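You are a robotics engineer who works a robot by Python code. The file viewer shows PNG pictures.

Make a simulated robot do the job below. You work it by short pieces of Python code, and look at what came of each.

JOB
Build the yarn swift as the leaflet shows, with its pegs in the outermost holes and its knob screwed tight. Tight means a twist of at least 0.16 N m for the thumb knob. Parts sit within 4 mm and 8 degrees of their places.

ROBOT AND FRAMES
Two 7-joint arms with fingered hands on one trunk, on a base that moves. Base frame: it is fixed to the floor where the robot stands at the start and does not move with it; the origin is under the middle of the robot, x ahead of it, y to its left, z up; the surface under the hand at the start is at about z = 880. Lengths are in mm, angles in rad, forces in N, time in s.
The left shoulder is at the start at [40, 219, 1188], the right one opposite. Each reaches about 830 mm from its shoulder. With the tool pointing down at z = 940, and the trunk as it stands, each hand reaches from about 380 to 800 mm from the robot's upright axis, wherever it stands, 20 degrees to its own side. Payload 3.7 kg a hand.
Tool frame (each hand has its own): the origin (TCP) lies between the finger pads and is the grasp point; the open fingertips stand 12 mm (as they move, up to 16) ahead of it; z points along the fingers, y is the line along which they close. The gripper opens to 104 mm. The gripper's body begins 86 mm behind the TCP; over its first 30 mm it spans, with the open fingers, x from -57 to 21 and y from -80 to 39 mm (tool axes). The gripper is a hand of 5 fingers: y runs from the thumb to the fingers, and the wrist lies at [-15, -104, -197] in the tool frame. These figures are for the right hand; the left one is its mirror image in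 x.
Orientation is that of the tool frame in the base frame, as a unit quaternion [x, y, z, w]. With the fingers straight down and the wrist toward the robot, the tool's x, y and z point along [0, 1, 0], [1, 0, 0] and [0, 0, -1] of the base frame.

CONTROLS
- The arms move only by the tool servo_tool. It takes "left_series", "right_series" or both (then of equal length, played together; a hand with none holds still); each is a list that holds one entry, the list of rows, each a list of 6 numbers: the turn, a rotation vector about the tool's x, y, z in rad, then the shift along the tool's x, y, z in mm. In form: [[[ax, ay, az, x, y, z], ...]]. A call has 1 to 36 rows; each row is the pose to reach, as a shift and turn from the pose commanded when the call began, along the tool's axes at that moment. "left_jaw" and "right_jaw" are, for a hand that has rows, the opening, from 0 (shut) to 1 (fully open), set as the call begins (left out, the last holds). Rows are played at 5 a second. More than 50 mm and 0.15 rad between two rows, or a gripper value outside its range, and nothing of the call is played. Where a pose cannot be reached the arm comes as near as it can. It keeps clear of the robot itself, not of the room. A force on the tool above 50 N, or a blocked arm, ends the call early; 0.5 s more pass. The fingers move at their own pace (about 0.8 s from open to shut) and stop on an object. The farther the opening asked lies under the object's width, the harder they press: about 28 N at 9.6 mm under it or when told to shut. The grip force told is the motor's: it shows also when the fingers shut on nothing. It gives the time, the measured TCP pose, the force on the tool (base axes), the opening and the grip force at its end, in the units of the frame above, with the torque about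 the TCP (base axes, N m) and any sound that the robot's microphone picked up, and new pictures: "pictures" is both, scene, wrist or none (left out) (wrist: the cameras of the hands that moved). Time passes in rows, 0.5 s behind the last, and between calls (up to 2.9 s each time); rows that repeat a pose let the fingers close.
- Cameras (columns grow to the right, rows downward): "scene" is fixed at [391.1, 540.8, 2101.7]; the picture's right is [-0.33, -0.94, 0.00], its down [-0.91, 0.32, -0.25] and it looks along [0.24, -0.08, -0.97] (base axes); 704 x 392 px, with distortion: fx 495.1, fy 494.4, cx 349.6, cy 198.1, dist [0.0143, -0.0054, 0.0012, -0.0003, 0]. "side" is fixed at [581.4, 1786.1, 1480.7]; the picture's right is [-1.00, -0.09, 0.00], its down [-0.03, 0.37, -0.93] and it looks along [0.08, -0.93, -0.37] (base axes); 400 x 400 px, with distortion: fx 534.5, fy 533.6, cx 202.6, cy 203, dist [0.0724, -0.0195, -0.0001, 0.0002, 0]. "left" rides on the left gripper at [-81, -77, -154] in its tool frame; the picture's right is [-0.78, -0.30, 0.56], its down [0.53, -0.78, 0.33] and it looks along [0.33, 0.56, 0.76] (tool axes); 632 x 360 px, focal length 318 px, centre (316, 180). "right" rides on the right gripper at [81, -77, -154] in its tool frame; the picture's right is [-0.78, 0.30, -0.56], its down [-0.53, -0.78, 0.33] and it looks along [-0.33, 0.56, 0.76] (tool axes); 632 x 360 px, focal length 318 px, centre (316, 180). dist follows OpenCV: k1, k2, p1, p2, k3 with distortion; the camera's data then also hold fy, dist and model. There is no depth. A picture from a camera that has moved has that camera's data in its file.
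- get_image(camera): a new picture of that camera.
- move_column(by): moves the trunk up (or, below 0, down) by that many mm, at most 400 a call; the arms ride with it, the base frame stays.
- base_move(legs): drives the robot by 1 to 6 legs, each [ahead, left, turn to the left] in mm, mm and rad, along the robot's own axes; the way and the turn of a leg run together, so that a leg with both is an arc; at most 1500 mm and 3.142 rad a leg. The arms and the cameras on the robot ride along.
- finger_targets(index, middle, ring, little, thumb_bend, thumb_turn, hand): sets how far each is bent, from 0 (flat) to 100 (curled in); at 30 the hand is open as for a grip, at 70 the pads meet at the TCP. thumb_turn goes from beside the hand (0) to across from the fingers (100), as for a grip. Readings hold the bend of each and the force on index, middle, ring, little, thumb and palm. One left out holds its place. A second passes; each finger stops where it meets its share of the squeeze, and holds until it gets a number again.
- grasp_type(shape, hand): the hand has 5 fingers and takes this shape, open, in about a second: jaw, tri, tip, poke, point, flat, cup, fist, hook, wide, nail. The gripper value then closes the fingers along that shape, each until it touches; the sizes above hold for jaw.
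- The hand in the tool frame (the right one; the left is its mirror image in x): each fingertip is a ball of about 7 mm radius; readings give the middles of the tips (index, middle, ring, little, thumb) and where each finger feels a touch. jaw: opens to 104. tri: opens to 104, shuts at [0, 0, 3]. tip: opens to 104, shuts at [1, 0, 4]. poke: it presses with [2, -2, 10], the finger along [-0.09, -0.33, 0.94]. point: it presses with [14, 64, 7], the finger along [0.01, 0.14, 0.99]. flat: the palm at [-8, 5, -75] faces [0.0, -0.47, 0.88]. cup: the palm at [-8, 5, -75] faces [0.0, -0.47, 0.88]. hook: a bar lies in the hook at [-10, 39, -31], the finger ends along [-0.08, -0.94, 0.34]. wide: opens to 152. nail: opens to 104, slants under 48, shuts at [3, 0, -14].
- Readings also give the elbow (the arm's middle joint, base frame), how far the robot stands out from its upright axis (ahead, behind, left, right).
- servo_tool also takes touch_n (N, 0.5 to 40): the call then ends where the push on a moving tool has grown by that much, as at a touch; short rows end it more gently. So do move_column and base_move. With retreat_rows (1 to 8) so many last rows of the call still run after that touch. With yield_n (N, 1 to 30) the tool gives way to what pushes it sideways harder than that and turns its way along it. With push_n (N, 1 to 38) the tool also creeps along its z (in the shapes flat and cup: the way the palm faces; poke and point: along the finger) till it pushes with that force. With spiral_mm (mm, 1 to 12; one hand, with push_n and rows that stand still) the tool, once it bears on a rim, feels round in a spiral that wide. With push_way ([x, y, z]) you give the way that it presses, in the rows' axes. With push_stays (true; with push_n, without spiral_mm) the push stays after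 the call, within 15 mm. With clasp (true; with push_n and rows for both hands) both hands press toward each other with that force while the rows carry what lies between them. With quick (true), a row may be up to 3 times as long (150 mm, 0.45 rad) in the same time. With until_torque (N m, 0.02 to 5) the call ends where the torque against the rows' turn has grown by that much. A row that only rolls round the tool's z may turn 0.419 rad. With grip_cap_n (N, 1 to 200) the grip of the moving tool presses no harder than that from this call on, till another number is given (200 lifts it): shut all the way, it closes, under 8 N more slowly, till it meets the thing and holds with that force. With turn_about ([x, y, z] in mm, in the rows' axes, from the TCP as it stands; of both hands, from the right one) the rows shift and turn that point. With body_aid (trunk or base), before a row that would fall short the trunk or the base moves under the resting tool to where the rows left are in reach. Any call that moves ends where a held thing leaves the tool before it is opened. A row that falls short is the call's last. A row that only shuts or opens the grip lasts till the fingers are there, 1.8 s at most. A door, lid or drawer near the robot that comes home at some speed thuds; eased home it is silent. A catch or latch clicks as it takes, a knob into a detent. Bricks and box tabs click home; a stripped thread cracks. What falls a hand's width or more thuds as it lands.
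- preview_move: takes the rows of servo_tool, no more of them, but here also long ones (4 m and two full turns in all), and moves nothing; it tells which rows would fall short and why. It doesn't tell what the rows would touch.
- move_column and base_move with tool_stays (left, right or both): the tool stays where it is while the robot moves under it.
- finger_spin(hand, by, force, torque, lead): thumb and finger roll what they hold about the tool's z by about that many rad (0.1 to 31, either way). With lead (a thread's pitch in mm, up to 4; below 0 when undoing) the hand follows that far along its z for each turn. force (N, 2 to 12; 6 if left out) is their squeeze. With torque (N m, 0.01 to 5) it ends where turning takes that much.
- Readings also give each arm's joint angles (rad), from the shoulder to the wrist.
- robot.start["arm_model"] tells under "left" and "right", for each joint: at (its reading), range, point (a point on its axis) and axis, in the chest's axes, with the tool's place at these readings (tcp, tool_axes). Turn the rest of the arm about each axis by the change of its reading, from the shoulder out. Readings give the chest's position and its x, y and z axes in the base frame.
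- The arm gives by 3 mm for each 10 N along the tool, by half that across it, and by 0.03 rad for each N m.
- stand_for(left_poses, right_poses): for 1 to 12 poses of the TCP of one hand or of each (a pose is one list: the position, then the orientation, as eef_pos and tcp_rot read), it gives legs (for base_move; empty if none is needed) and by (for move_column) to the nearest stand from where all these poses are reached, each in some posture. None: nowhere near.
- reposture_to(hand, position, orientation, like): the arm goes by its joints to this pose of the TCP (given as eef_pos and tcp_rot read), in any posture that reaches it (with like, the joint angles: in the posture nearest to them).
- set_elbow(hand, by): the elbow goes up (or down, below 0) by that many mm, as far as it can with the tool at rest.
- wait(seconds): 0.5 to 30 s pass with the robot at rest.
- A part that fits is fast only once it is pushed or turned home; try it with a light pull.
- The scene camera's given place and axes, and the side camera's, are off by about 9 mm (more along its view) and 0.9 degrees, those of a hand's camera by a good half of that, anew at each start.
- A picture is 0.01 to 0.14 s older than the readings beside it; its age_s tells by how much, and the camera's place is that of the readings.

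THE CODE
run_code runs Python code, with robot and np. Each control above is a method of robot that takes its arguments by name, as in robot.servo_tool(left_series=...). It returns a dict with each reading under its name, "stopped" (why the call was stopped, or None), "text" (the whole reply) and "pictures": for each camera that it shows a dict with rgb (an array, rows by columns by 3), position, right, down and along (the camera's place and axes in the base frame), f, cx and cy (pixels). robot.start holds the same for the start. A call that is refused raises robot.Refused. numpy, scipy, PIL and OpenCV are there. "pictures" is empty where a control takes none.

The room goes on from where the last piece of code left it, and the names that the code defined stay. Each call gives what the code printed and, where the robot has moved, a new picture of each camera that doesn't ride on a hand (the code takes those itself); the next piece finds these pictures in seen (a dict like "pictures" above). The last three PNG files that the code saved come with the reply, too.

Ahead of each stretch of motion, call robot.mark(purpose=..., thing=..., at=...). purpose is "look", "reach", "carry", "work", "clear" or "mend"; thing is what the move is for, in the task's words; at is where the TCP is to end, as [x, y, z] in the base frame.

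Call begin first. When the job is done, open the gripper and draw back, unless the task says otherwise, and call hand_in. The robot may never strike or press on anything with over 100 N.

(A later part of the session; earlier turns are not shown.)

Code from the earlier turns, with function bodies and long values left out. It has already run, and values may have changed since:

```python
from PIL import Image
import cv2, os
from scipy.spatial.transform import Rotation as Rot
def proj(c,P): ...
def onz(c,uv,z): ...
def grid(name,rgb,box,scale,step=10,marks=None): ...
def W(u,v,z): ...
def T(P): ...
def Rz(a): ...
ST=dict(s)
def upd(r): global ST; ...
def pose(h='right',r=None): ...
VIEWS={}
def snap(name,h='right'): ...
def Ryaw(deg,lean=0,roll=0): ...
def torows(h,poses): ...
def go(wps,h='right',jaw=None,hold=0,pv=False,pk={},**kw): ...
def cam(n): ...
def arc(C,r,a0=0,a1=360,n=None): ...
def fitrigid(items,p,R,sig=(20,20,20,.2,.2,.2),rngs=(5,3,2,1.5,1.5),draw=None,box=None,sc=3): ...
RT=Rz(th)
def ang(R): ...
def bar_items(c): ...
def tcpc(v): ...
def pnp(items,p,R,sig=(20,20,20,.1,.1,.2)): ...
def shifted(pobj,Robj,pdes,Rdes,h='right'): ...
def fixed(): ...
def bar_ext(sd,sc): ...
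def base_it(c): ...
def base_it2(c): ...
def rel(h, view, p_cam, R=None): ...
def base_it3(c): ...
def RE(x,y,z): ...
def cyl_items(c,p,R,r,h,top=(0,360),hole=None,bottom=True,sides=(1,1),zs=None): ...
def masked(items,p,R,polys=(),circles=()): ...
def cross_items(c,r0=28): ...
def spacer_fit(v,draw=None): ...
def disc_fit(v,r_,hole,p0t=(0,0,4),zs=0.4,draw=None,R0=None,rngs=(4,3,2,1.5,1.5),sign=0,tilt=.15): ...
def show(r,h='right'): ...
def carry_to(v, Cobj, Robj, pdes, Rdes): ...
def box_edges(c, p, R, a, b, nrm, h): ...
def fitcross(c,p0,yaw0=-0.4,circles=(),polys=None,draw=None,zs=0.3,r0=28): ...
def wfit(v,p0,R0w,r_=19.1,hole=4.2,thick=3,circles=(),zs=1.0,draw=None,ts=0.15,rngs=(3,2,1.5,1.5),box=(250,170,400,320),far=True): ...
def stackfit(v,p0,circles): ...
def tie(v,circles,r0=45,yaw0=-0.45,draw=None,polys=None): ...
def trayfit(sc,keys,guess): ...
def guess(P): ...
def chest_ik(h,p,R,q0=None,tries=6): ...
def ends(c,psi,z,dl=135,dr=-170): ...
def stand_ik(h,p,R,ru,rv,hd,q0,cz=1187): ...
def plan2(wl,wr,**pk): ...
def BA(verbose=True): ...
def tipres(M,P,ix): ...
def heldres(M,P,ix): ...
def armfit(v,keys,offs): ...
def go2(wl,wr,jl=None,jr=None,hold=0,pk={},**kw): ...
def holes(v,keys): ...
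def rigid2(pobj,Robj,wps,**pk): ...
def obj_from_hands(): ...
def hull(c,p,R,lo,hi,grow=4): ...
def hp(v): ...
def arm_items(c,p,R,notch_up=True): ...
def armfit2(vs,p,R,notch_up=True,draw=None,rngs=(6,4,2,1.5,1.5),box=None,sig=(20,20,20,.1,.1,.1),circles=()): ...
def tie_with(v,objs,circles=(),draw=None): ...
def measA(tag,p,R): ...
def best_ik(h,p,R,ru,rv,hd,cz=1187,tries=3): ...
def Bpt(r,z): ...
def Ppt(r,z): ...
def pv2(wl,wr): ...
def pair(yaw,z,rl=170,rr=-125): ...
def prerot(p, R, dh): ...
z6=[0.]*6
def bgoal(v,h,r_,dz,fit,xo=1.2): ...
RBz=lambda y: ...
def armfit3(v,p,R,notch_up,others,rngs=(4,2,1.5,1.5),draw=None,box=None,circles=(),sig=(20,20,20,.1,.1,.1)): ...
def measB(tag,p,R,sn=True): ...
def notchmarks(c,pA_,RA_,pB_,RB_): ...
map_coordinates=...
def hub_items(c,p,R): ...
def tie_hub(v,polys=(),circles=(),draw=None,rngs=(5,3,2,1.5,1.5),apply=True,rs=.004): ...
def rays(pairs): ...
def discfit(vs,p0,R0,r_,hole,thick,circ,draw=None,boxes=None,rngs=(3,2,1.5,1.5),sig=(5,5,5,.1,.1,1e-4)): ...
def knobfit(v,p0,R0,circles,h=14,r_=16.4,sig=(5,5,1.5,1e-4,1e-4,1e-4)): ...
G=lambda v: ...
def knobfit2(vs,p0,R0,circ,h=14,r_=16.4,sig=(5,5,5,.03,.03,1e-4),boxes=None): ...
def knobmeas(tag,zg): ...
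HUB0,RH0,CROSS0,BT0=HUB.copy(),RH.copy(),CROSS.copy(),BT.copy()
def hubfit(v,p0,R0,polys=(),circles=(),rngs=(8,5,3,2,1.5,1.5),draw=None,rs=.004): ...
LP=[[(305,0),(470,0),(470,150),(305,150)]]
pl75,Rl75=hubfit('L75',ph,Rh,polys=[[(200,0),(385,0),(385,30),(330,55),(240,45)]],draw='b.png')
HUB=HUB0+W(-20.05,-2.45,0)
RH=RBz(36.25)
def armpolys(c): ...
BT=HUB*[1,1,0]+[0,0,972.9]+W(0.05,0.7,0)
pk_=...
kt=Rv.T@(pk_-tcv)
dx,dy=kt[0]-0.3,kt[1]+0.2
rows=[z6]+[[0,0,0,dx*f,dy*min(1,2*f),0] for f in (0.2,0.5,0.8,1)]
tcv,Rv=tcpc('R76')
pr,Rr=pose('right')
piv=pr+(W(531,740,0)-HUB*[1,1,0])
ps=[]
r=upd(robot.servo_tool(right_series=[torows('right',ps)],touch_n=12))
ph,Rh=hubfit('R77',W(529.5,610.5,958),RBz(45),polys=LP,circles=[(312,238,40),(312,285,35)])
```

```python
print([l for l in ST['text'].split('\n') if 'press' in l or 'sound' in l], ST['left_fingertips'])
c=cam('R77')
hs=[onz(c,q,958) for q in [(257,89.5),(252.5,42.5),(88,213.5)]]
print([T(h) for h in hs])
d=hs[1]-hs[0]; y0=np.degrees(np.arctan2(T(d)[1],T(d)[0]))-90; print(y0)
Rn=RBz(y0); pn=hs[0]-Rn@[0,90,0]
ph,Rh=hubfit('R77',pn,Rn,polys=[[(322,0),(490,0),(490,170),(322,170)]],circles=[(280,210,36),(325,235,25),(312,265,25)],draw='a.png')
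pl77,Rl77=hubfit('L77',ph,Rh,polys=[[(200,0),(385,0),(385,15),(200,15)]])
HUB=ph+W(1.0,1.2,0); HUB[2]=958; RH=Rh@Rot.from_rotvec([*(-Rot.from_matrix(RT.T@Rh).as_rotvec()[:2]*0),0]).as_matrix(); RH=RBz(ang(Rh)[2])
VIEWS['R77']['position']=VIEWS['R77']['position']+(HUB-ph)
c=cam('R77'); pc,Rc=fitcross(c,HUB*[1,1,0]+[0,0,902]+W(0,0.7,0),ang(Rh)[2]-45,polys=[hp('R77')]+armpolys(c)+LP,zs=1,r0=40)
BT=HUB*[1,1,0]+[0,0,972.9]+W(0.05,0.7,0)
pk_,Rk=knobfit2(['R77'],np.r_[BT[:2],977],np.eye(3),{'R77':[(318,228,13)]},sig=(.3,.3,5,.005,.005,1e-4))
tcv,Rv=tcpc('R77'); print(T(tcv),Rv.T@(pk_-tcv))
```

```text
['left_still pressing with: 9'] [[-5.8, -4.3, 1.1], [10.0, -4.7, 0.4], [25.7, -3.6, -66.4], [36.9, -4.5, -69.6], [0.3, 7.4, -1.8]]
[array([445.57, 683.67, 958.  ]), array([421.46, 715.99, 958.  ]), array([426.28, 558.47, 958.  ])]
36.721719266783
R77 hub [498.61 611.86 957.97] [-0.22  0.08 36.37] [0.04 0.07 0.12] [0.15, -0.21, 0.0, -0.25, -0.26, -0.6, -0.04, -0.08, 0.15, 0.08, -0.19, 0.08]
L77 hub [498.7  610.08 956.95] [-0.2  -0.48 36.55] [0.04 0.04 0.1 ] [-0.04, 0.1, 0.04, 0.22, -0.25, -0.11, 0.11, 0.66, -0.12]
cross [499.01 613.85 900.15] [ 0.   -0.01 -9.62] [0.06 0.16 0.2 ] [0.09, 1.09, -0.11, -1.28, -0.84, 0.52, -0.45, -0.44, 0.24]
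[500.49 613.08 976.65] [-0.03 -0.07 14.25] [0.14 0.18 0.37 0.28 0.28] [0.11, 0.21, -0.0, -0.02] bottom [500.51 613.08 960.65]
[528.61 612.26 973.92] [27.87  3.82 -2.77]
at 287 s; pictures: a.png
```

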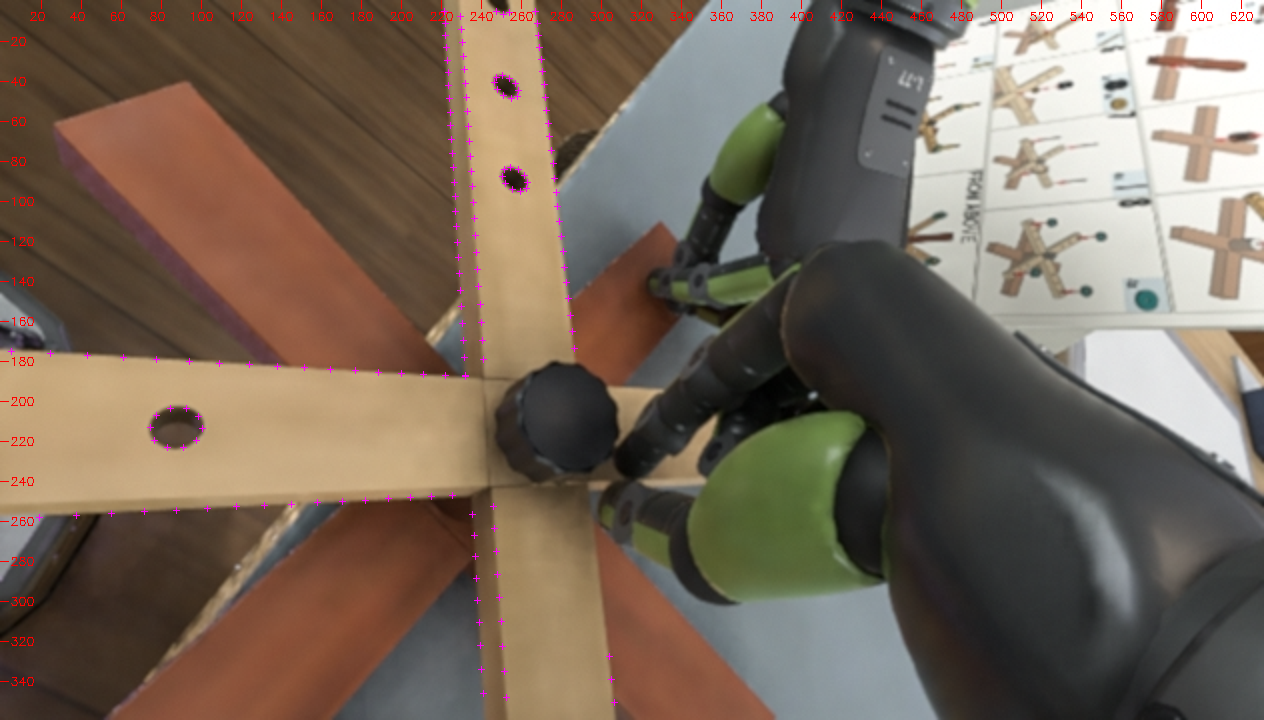

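```python
VIEWS['L77']['position']=VIEWS['L77']['position']+(HUB-pl77)
for v,lp in (('R77',[[(322,0),(490,0),(490,170),(322,170)]]),('L77',[])):
  for y0 in (-11.5,-13):
    c=cam(v); pc,Rc=fitcross(c,HUB*[1,1,0]+[0,0,901.5]+W(0,0.7,0),y0,polys=[hp(v)]+armpolys(c)+lp,zs=1,r0=40,draw='a.png' if v[0]=='R' else None)
ims=[]
for v in ('R74','R75','R76','R77'):
    c=cam(v); cen={'R74':HUB0,'R75':HUB0+W(-20.05,-2.45,0),'R76':HUB0+W(-20.05,-2.45,0),'R77':HUB}[v]
    g=np.linspace(-24,24,400); UU,VV=np.meshgrid(g,g); P=np.array([cen[0],cen[1],977 if v!='R74' else 981])+np.c_[-VV.ravel(),-UU.ravel()]@np.array([W(1,0,0),W(0,1,0)])
    q=proj(c,P).astype(np.float32); ims.append(cv2.remap(G(v),q[:,0].reshape(400,400),q[:,1].reshape(400,400),cv2.INTER_CUBIC))
Image.fromarray(np.hstack(ims)).save('b.png')
```

```text
cross [500.76 612.5  902.41] [ -0.02   0.02 -11.72] [0.05 0.09 0.14] [0.29, -0.14, 0.31, -0.11, -0.24, 0.16, -0.07, -0.12]
cross [500.75 612.45 902.42] [ -0.02   0.02 -11.74] [0.05 0.09 0.14] [0.24, -0.21, 0.33, -0.12, -0.24, 0.13, -0.08, -0.1]
cross [501.28 611.23 900.91] [ -0.02  -0.05 -11.58] [0.08 0.17 0.2 ] [0.38, 0.27, -0.18, 1.03, -0.22, 0.05, -0.04, 0.18, 0.18, -0.02, -0.28]
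cross [500.68 612.81 902.38] [ -0.02  -0.03 -11.64] [0.09 0.19 0.2 ] [0.72, 0.82, -0.12, 0.27, -0.17, 0.12, -0.45, -0.17, 0.26, 0.34, -0.47]
at 287 s; pictures: a.png, b.png
```

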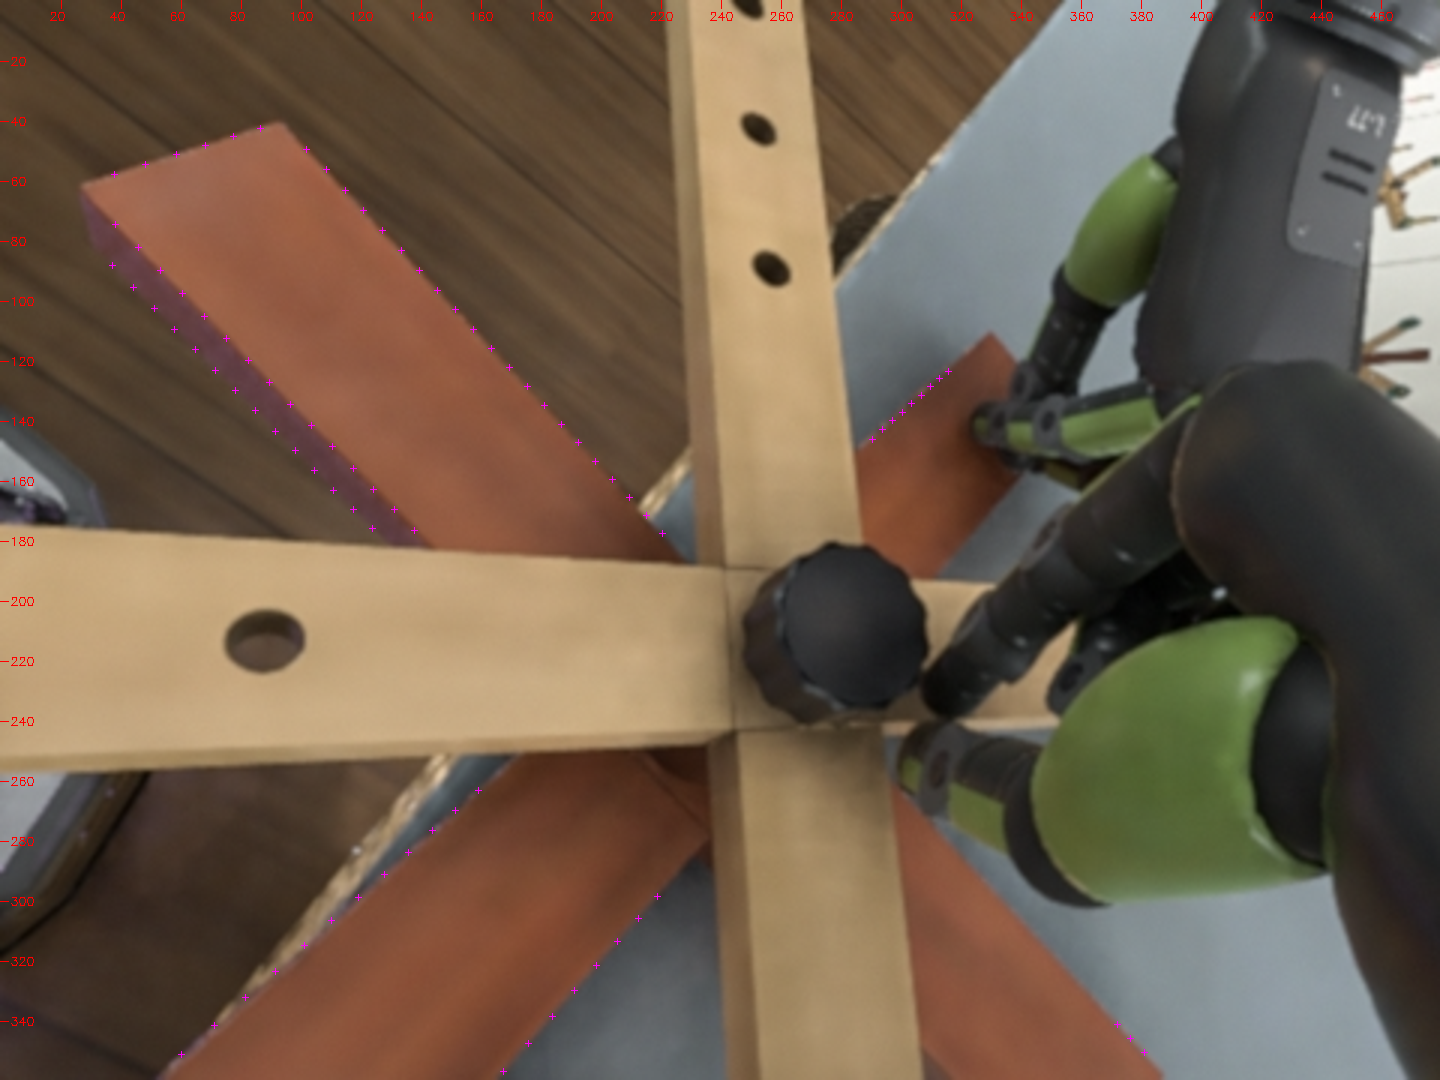

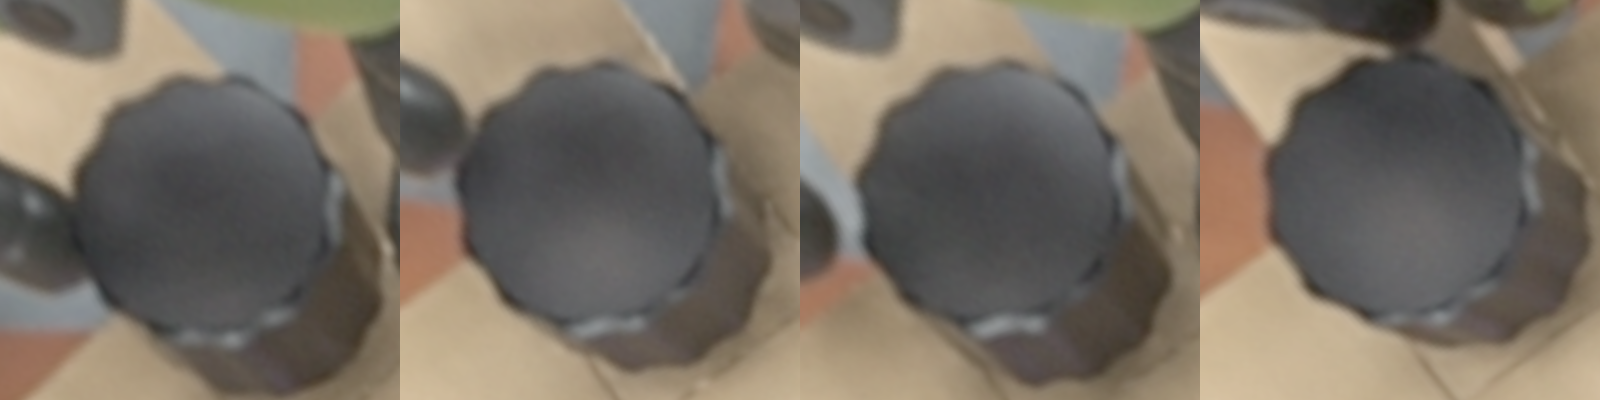

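```python
pr,Rr=pose('right'); kn=rel('right','R77',pk_); print(T(kn))
Rd=Ryaw(48); top=kn-Rd@np.array([0,-2.5,-3])
robot.mark(purpose="mend",thing="thumb knob gripped with three fingers",at=[float(x) for x in top])
r=go([(pr+[0,0,26],None),(top+[0,0,32],Rd)],pk=dict(vmax=25,vstart=8,vend=8,wmax=0.14,blend=10))
r=upd(robot.grasp_type(shape='tri',hand='right')); show(r)
r=go([(top+[0,0,16],None)],jaw=0.43,hold=1,pk=dict(vmax=6,vstart=4,vend=4)); show(r,'left'); print(ST['right_fingertips'])
snap('R78'); tie_hub('R78',polys=[[(215,0),(470,0),(470,150),(215,150)]],circles=[(305,245,42),(312,285,35)],draw='a.png')
tcv,Rv=tcpc('R78'); print(Rv.T@(pk_-tcv))
```

```text
[500.38 611.29 974.73]
t=289.1 right uvz=[ 501.08  613.62 1004.5 ] yaw=47.6 tilt=[-0.2   0.11] F=[0.3, -0.5, 0.3] M=[0.0, -0.03, -0.02] w=0.1 ff=[0.0, 0.0, 0.0, 0.1, 0.1, 0.0] stop=
t=290.0 right uvz=[ 501.76  612.14 1004.1 ] yaw=47.7 tilt=[-0.05  0.16] F=[0.5, 0.9, -0.2] M=[-0.01, 0.02, 0.0] w=94.9 ff=[0.1, 0.1, 0.1, 0.1, 0.1, 0.0] stop=
t=291.6 right uvz=[502.15 613.06 987.2 ] yaw=47.7 tilt=[-0.05  0.16] F=[0.0, 0.8, 0.1] M=[0.0, -0.03, 0.0] w=38.5 ff=[0.1, 0.0, 0.0, 0.0, 0.1, 0.0] stop=
t=291.6 left uvz=[531.62 741.98 909.7 ] yaw=-49.9 tilt=[-0.41  0.26] F=[-0.1, -0.9, 8.6] M=[-0.01, 0.04, 0.0] w=0.0 ff=[12.7, 0.0, 0.0, 0.1, 0.0, 0.0] stop=
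    left_touch: [[-3.0, -0.9, 5.0], -, -, -, -]
[[8.2, 25.2, 2.5], [-8.6, 25.7, 2.4], [-23.5, -7.0, -57.2], [-36.2, -7.5, -62.2], [1.2, -22.6, 2.5]]
R78 hub [498.42 611.2  957.75] [-0.05 -0.57 36.52] [0.05 0.04 0.1 ] [0.05, 0.02, -0.1, -0.22, -0.18, -0.24, -0.1, 0.08, 0.25, -0.13, -0.15, -0.47, 0.02, -0.17, 0.71]
[-0.6  -3.89 12.47]
at 292 s; pictures: scene, side, a.png
```

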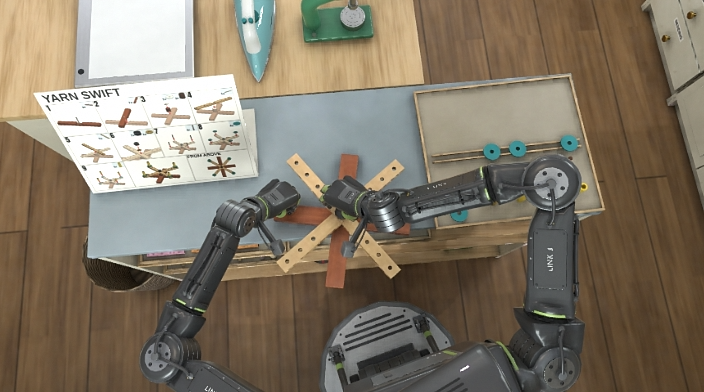

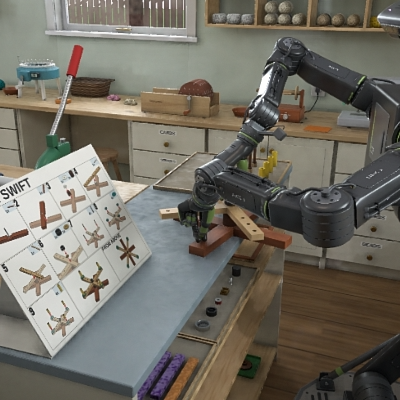

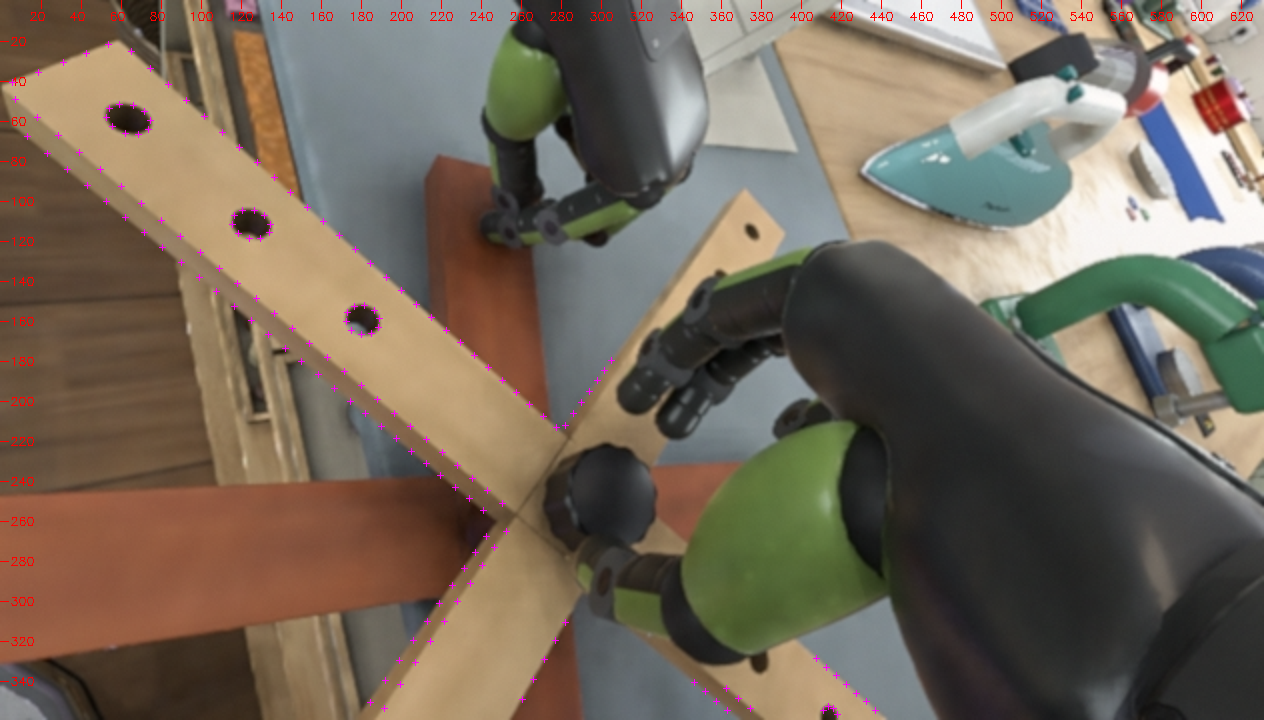

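```python
rows=[[0,0,0,-0.3,-1.2,0.5],[0,0,0,-0.6,-2.0,3],[0,0,0,-0.6,-2.0,7],[0,0,0,-0.6,-2.0,11],[0,0,0,-0.6,-2.0,14],[0,0,0,-0.6,-2.0,15.3]]
r=upd(robot.servo_tool(right_series=[rows],right_jaw=0.48,touch_n=2.5)); show(r); print(ST['right_fingertips'])
assert not r['stopped']
r=upd(robot.servo_tool(right_series=[[z6]*2],right_jaw=0,grip_cap_n=12)); show(r); print(ST['right_fingertips']); show(r,'left')
snap('R79'); ph,Rh=hubfit('R79',HUB,RH,polys=[[(215,0),(470,0),(470,150),(215,150)]],circles=[(315,238,42),(312,285,35)],rngs=(5,3,2,1.5))
tcv,Rv=tcpc('R79'); print(Rv.T@(ph+[0,0,19]-tcv))
grid('a.png',G('R79'),(265,180,375,300),8,10)
```

```text
t=293.2 right uvz=[502.13 611.92 973.4 ] yaw=47.7 tilt=[-0.05  0.16] F=[0.5, 1.1, 0.1] M=[0.0, 0.0, 0.0] w=49.7 ff=[0.0, 0.0, 0.1, 0.0, 0.0, 0.1] stop=
[[7.9, 32.2, 4.3], [-9.4, 32.4, 4.5], [-25.1, -6.4, -56.4], [-35.8, -7.4, -61.8], [0.1, -32.8, 3.6]]
t=294.9 right uvz=[502.3  612.07 973.  ] yaw=47.7 tilt=[-0.05  0.16] F=[0.49, 0.37, 0.17] M=[0.0, 0.0, 0.0] w=29.1 ff=[1.5, 2.7, 0.0, 0.0, 3.6, 0.0] stop=
    right_touch: [[6.1, 12.9, 3.4], [-5.6, 13.4, 3.6], -, -, [-0.1, -18.4, 3.5]]
[[9.1, 17.5, 4.2], [-7.4, 17.0, 4.4], [-25.1, -6.4, -56.4], [-35.8, -7.4, -61.8], [0.9, -25.3, 3.1]]
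t=294.9 left uvz=[531.62 741.98 909.6 ] yaw=-49.9 tilt=[-0.41  0.26] F=[-0.31, -1.98, 8.83] M=[0.0, 0.05, 0.02] w=0.0 ff=[12.7, 0.0, 0.0, 0.0, 0.1, 0.1] stop=
    left_touch: [[-2.7, 0.0, 3.8], -, -, -, -]
R79 hub [500.31 610.8  956.9 ] [-0.04 -0.44 36.63] [0.05 0.04 0.09] [0.1, 0.03, -0.12, -0.22, -0.12, -0.11, 0.06, 0.24, -0.13, -0.06, -0.37, 0.07, -0.38, -0.33, 0.88]
[ 0.26 -3.56 -2.73]
at 295 s; pictures: scene, side, a.png
```

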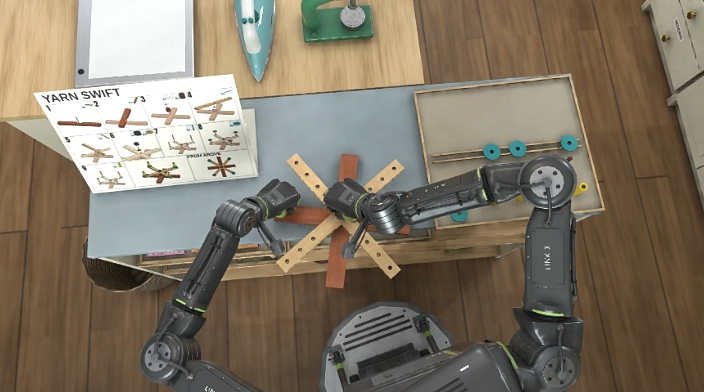

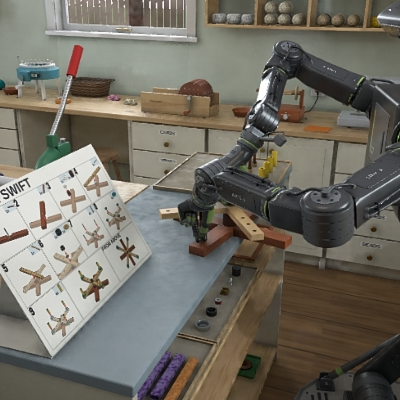

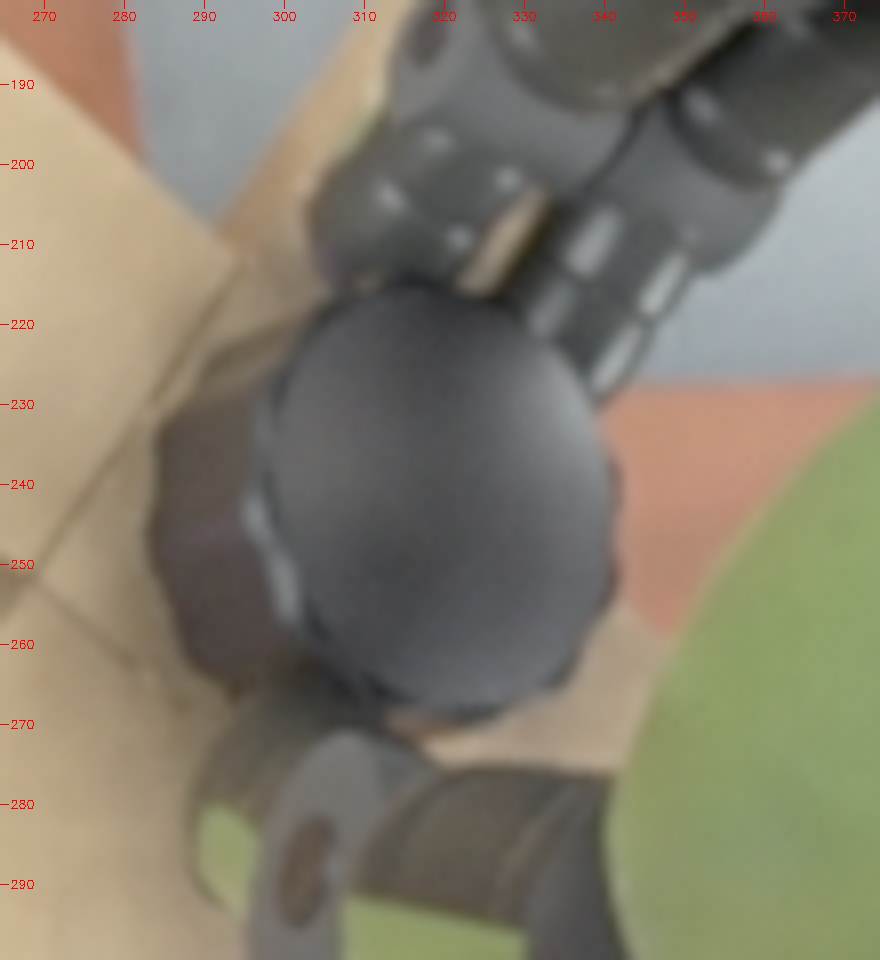

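```python
robot.mark(purpose="mend",thing="swift slid back to its place by the knob",at=[float(x) for x in W(530,608,973)])
def swing(deg,fs):
    pr,Rr=pose('right'); ps=[]
    for f in fs:
        A=Rz(np.radians(deg*f)); ps.append((piv+A@(pr-piv),A@Rr))
    r=upd(robot.servo_tool(right_series=[torows('right',ps)],touch_n=10)); show(r); show(r,'left'); print(ST['right_fingertips']); return r
piv=W(532,738,0)
r=swing(4,(0,0.2,0.5,0.8,1))
ft=np.array(ST['right_fingertips'])
if not r['stopped'] and r['right_width']>22 and abs(ft[4,0])<4:
    r=swing(9,(0.1,0.27,0.47,0.67,0.86,1))
snap('R80'); snap('L80','left')
Image.fromarray(np.vstack([VIEWS['L80']['rgb'],VIEWS['R80']['rgb']])).resize((1264,1440),Image.LANCZOS).save('a.png')
```

```text
t=296.4 right uvz=[507.74 610.56 973.3 ] yaw=51.5 tilt=[0.15 0.31] F=[-3.7, 1.1, 0.4] M=[0.03, -0.05, -0.06] w=22.7 ff=[4.9, 5.2, 0.0, 0.0, 11.3, 0.1] stop=
    right_touch: [[7.2, 13.2, 4.3], [-4.4, 11.4, 10.1], -, -, [1.6, -20.1, 1.9]]
t=296.4 left uvz=[531.74 742.32 909.5 ] yaw=-49.9 tilt=[-0.46  0.48] F=[1.0, -1.9, 8.8] M=[-0.01, 0.06, -0.02] w=0.0 ff=[11.1, 0.0, 0.0, 0.1, 0.0, 0.1] stop=
    left_touch: [[-4.0, -1.7, 4.1], -, -, -, -]
[[8.3, 16.0, 4.2], [-8.5, 13.7, 2.7], [-25.4, -4.6, -66.1], [-36.6, -4.7, -71.5], [1.6, -22.0, 3.2]]
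t=298.1 right uvz=[528.92 608.   972.8 ] yaw=60.6 tilt=[0.3  0.13] F=[-4.7, 0.4, 2.4] M=[0.02, -0.02, -0.11] w=22.7 ff=[4.6, 5.3, 0.0, 0.0, 12.0, 0.1] stop=
    right_touch: [[6.3, 12.8, 2.2], [-4.8, 10.0, 10.1], -, -, [0.4, -21.2, 3.4]]
t=298.1 left uvz=[532.45 740.75 909.4 ] yaw=-49.9 tilt=[-0.46  0.48] F=[2.2, -1.2, 9.1] M=[-0.04, 0.02, 0.01] w=0.0 ff=[12.1, 0.0, 0.1, 0.0, 0.1, 0.1] stop=
    left_touch: [[-6.8, -2.6, 4.0], -, -, -, -]
[[8.3, 16.0, 4.2], [-8.3, 12.9, 3.8], [-25.4, -4.6, -66.1], [-36.6, -4.7, -71.5], [1.0, -23.1, 2.5]]
at 298 s; pictures: scene, side, a.png
```

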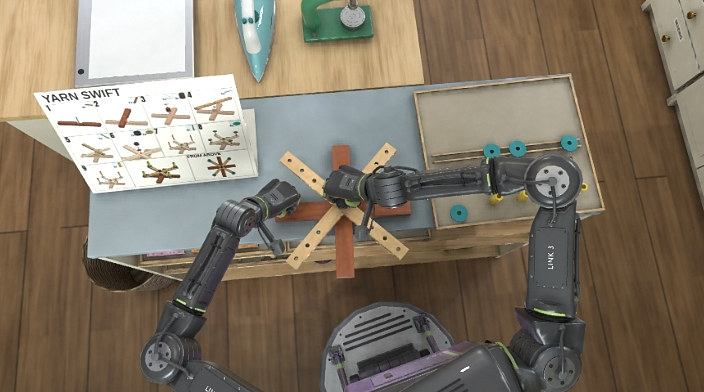

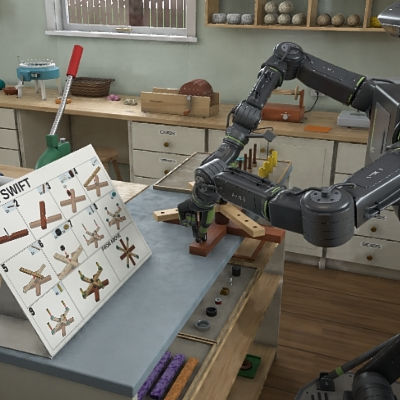

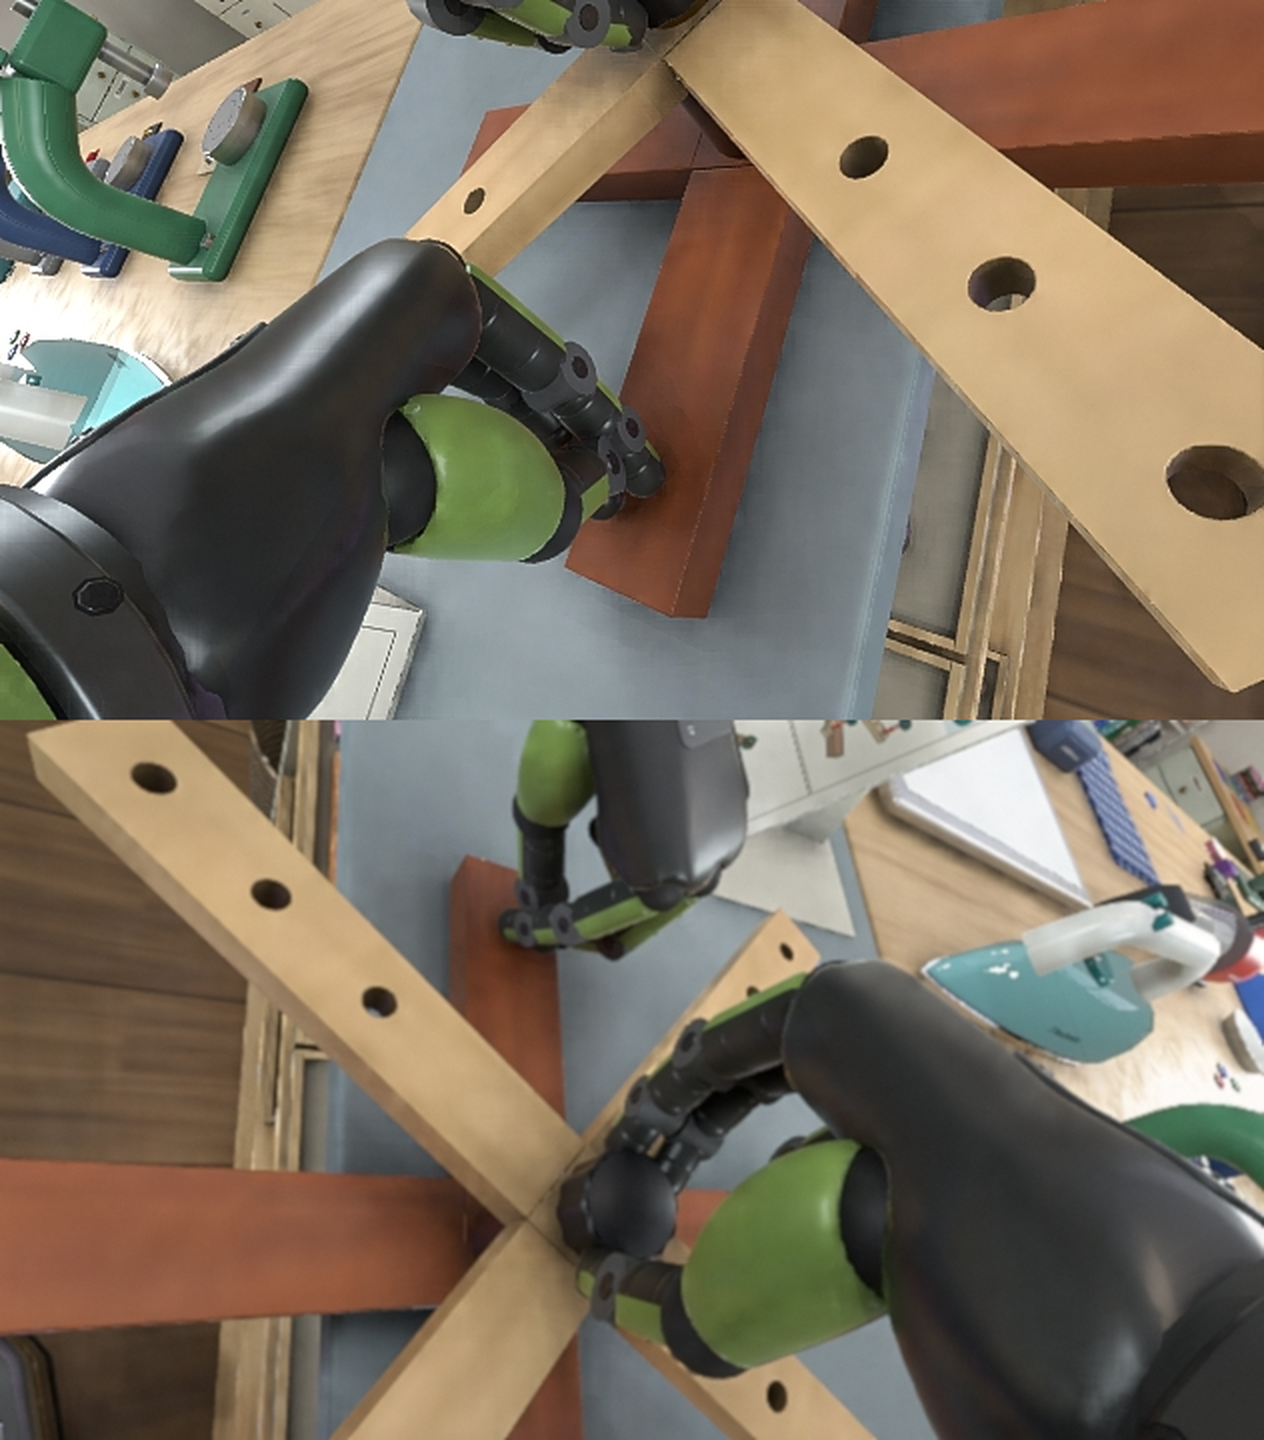

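```python
LP2=[[(240,0),(480,0),(480,135),(240,135)]]
def lobes(v,cen,z=976.8):
    c=cam(v); a=np.radians(np.arange(0,360,2.)); rs=np.arange(13,20,0.1)
    g=c['rgb'].astype(float).mean(2); out=[]
    d=c['position']-cen; a0=np.arctan2(T(d)[1],T(d)[0])
    for t in a:
        P=np.array([cen[0],cen[1],z])+rs[:,None]*W(np.cos(t),np.sin(t),0); q=proj(c,P); y=map_coordinates(g,[q[:,1],q[:,0]],order=1)
        out.append(y)
    return np.array(out)
def state(tag,p0,y0,lp=LP2,yc=None):
    v='R'+tag; ph,Rh=hubfit(v,p0,RBz(y0),polys=lp,circles=[(315,238,42),(312,285,35)],rngs=(8,5,3,2,1.5))
    c=cam(v); polys=[hp(v),hull(c,ph,Rh,(-18,-192,-17),(18,192,1)),hull(c,ph,Rh@Rz(np.pi/2),(-18,-192,-17),(18,192,1))]+lp
    pc,Rc=ph+[0,0,-56],None; yy=ang(Rh)[2]-47 if yc is None else yc
    for i in range(3): pc,Rc=fitcross(c,pc,yy,polys=polys,zs=1,r0=40); yy=ang(Rc)[2]
    print('arms to base',ang(Rh)[2]-yy); return ph,Rh,pc,yy
def orthoknob(v,cen):
    c=cam(v); g=np.linspace(-26,26,520); UU,VV=np.meshgrid(g,g); P=np.array([cen[0],cen[1],cen[2]+19])+np.c_[-VV.ravel(),-UU.ravel()]@np.array([W(1,0,0),W(0,1,0)])
    q=proj(c,P).astype(np.float32); return cv2.remap(G(v),q[:,0].reshape(520,520),q[:,1].reshape(520,520),cv2.INTER_CUBIC)
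s80=state('80',W(526,605,957.5),48.5)
robot.mark(purpose="work",thing="thumb knob screwed tight",at=[float(x) for x in pose('right')[0]])
rows=[[0,0,0.05*i,0,0,0] for i in range(1,13)]
r=upd(robot.servo_tool(right_series=[rows],turn_about=[1.0,-4.5,0],until_torque=0.33)); show(r); show(r,'left'); print(ST['right_fingertips']); print([l for l in r['text'].split('\n') if 'stopped' in l or 'sound' in l])
snap('R81'); snap('L81','left')
s81=state('81',s80[0],ang(s80[1])[2],lp=[[(200,0),(480,0),(480,135),(200,135)]],yc=s80[3])
Image.fromarray(np.hstack([orthoknob('R80',s80[0]),orthoknob('R81',s81[0])])).save('b.png')
Image.fromarray(VIEWS['R81']['rgb']).resize((1264,720),Image.LANCZOS).save('a.png')
```

```text
R80 hub [524.55 609.34 955.68] [ 0.23 -0.12 46.57] [0.15 0.11 0.28] [0.06, -0.09, -0.12, None, -0.13, -0.1, -0.31, 0.12, 0.37, -0.22, -4.45, None, -3.19, -2.45]
cross [523.87 608.29 900.17] [-0.01  0.01 -2.41] [0.2  0.07 0.28] [0.08, -0.01, -0.2, 0.25, -0.03, -0.04, -0.5]
cross [523.93 608.29 900.02] [-0.02  0.01 -2.42] [0.21 0.07 0.33] [0.08, -0.04, -0.19, -0.04, -0.01, -0.52]
cross [523.94 608.29 899.99] [-0.02  0.01 -2.42] [0.21 0.07 0.33] [0.07, -0.04, -0.19, -0.04, -0.01, -0.52]
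arms to base 48.99264652319586
t=300.9 right uvz=[532.14 603.04 972.9 ] yaw=26.4 tilt=[-0.07 -0.09] F=[-2.0, -5.4, 0.6] M=[-0.01, 0.0, 0.13] w=20.2 ff=[4.2, 1.8, 0.0, 0.0, 10.9, 0.0] stop=
    right_touch: [[9.1, 10.5, 3.1], [-5.1, 6.5, 2.8], -, -, [-1.3, -19.2, 2.1]]
t=300.9 left uvz=[532.84 740.44 909.  ] yaw=-49.9 tilt=[-0.46  0.48] F=[1.2, -0.6, 9.5] M=[0.02, 0.05, -0.01] w=0.0 ff=[11.9, 0.0, 0.0, 0.0, 0.0, 0.0] stop=
    left_touch: [[-5.4, -2.9, 5.0], -, -, -, -]
[[8.0, 15.1, 2.6], [-8.5, 10.0, 3.3], [-25.4, -4.6, -66.1], [-36.6, -4.7, -71.5], [-2.6, -20.7, 2.7]]
[]
R81 hub [523.08 606.37 957.45] [-0.02 -0.83 46.02] [0.06 0.05 0.11] [0.27, -0.12, 0.24, 0.26, 0.15, 0.25, 0.07, -0.15, 0.19, 0.12]
cross [523.54 606.88 901.03] [-0.  0. -2.] [0.15 0.06 0.21] [0.17, 0.18, -0.5, 0.13, -0.26, 0.11, -0.15]
cross [523.58 606.89 900.99] [-0.    0.   -1.99] [0.15 0.06 0.21] [0.17, 0.17, -0.51, 0.15, -0.27, 0.08, -0.61]
cross [523.57 606.88 901.  ] [-0.  0. -2.] [0.15 0.06 0.21] [0.16, 0.17, -0.51, 0.15, -0.27, 0.08, -0.62]
arms to base 48.01394969411645
at 301 s; pictures: scene, side, b.png, a.png
```

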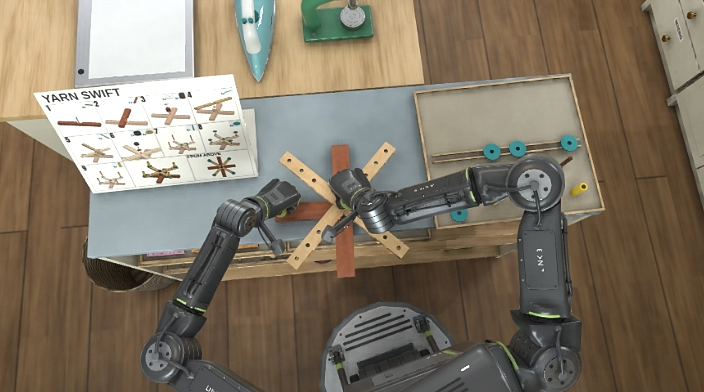

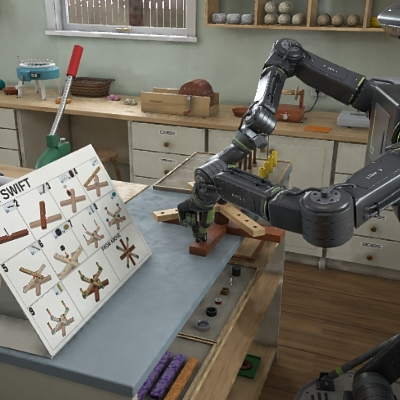

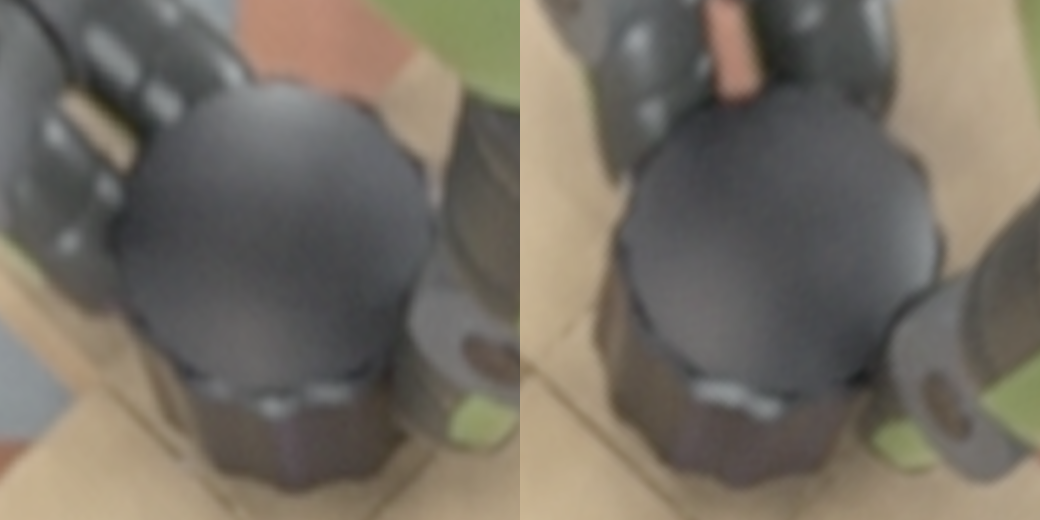

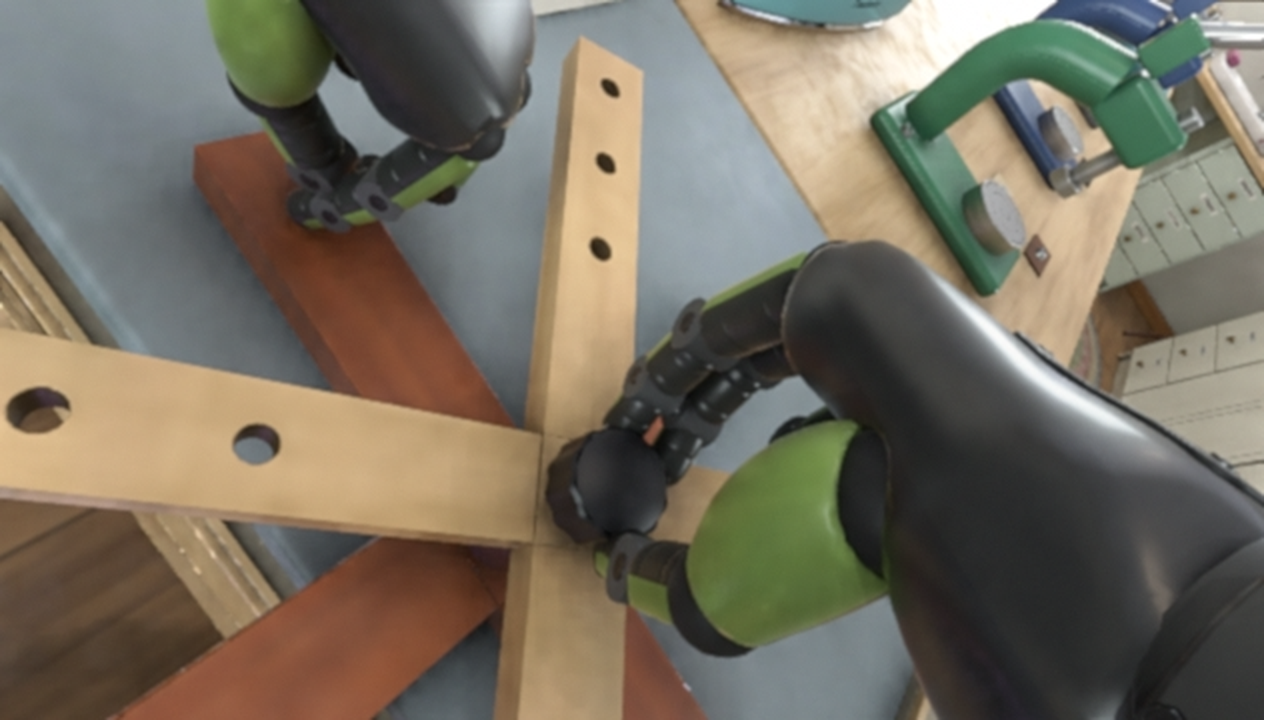

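```python
v='R81'; tcv,Rv=tcpc(v); ph=s81[0]
BT=ph*[1,1,0]+W(0.4,0.5,0)+[0,0,ph[2]+15]
pk_,Rk=knobfit2([v],np.r_[BT[:2],ph[2]+19],np.eye(3),{v:[(314,208,12),(337,225,13),(310,285,20)]},sig=(.5,.5,.3,.003,.003,1e-4))
print(T(tcv),Rv.T@(pk_-tcv))
kn=rel('right',v,pk_); pr,Rr=pose('right')
ps=[]
for y in (26.4,28,40,58,78,98,112,118):
    Rd=Ryaw(y); p=kn-Rd@np.array([0.3,-3.3,-3]); ps.append((p,Rd))
ps[0]=(pr*0.6+ps[0][0]*0.4,Rr)
rows=torows('right',ps); print(np.round(rows,2))
print(robot.preview_move(right_series=[rows])['text'][:200])
```

```text
[523.58 606.84 976.72] [-0.   -0.01 14.25] [0.17 0.11 0.27 0.17 0.17] [0.78, 0.18, 0.16] bottom [523.58 606.84 960.72]
[531.81 604.14 973.07] [ 6.07 -6.18 -3.65]
[[ 0.    0.    0.    2.31 -1.15 -0.26]
 [ 0.    0.   -0.03  5.87 -2.86 -0.65]
 [ 0.    0.   -0.24  6.57 -2.89 -0.65]
 [ 0.    0.   -0.55  7.56 -3.2  -0.66]
 [ 0.    0.   -0.9   8.48 -3.88 -0.66]
 [ 0.    0.   -1.25  9.12 -4.84 -0.66]
 [-0.    0.   -1.49  9.35 -5.62 -0.66]
 [-0.    0.   -1.6   9.39 -5.96 -0.66]]
every row is in reach
right fingertips at the last pose, as now bent (base frame): [[645.0, 477.0, 971.0], [663.0, 476.0, 971.0], [682.0, 466.0, 1040.0], [694.0, 468.0, 1045.0], [664.0, 444.0, 972.0]]
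at 301 s; pictures: scene, side
```

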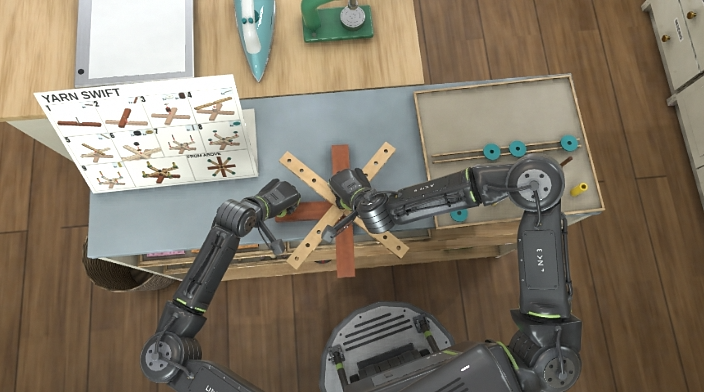

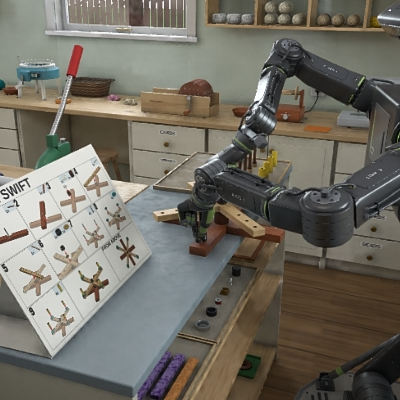

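```python
ps=[]
for y in [26.4,26.4,30]+list(np.linspace(38,110,10))+[115]:
    Rd=Ryaw(y); p=kn-Rd@np.array([0.3,-3.0,-3]); ps.append((p,Rd))
ps[0]=(pr*0.6+ps[0][0]*0.4,Rr)
r=upd(robot.servo_tool(right_series=[torows('right',ps)],right_jaw=0.47)); show(r); show(r,'left'); print(ST['right_fingertips'])
snap('R82'); snap('L82','left')
Image.fromarray(VIEWS['R82']['rgb']).resize((1264,720),Image.LANCZOS).save('a.png')
LP3=[[(340,30),(560,30),(560,220),(340,220)]]
s82=state('82',s81[0],ang(s81[1])[2],lp=LP3,yc=s81[3])
v='R82'; tcv,Rv=tcpc(v); ph=s82[0]
pk_,Rk=knobfit2([v],ph+W(0.4,0.5,19),np.eye(3),{v:[(314,198,12),(337,210,13),(300,292,20)]},sig=(.5,.5,.5,.003,.003,1e-4)); print(Rv.T@(pk_-tcv))
Image.fromarray(np.hstack([orthoknob('R81',s81[0]),orthoknob('R82',s82[0])])).save('b.png')
```

```text
t=304.1 right uvz=[521.51 611.99 973.8 ] yaw=115.4 tilt=[-0.4   0.54] F=[1.0, 0.2, -0.2] M=[0.0, -0.02, 0.0] w=51.1 ff=[0.1, 0.0, 0.0, 0.0, 0.0, 0.0] stop=
t=304.1 left uvz=[532.69 741.02 909.  ] yaw=-49.9 tilt=[-0.41  0.26] F=[0.7, -1.1, 7.2] M=[-0.01, 0.04, 0.02] w=0.0 ff=[11.6, 0.0, 0.0, 0.0, 0.0, 0.0] stop=
    left_touch: [[-4.8, -3.2, 2.8], -, -, -, -]
[[8.0, 32.3, 3.6], [-9.3, 31.8, 3.0], [-25.4, -7.5, -56.4], [-35.5, -8.0, -61.9], [-0.3, -32.7, 3.2]]
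R82 hub [525.31 608.85 957.66] [-0.13  0.2  46.27] [0.04 0.06 0.11] [0.22, -0.24, -0.04, -0.78, -0.37, -0.31, -0.34, -0.13, -0.18, 0.15, 0.18, 0.08, -0.3, 0.0]
cross [525.97 608.45 902.4 ] [-0.02  0.02 -2.09] [0.06 0.16 0.2 ] [0.43, 0.36, 0.09, -0.25, 0.39, 0.12, -0.35]
cross [525.95 608.47 902.43] [-0.02  0.02 -2.07] [0.06 0.17 0.19] [0.54, 0.36, 0.08, -0.26, 0.34, 0.14, -0.34]
cross [525.95 608.47 902.43] [-0.02  0.02 -2.07] [0.06 0.17 0.19] [0.54, 0.36, 0.08, -0.26, 0.34, 0.14, -0.34]
arms to base 48.34391029405117
[525.97 608.52 977.07] [-0.01 -0.02 14.25] [0.14 0.19 0.31 0.17 0.17] [0.15, 0.49, 0.09, -0.4] bottom [525.97 608.52 961.07]
[-1.25 -5.06 -2.69]
at 304 s; pictures: scene, side, a.png, b.png
```

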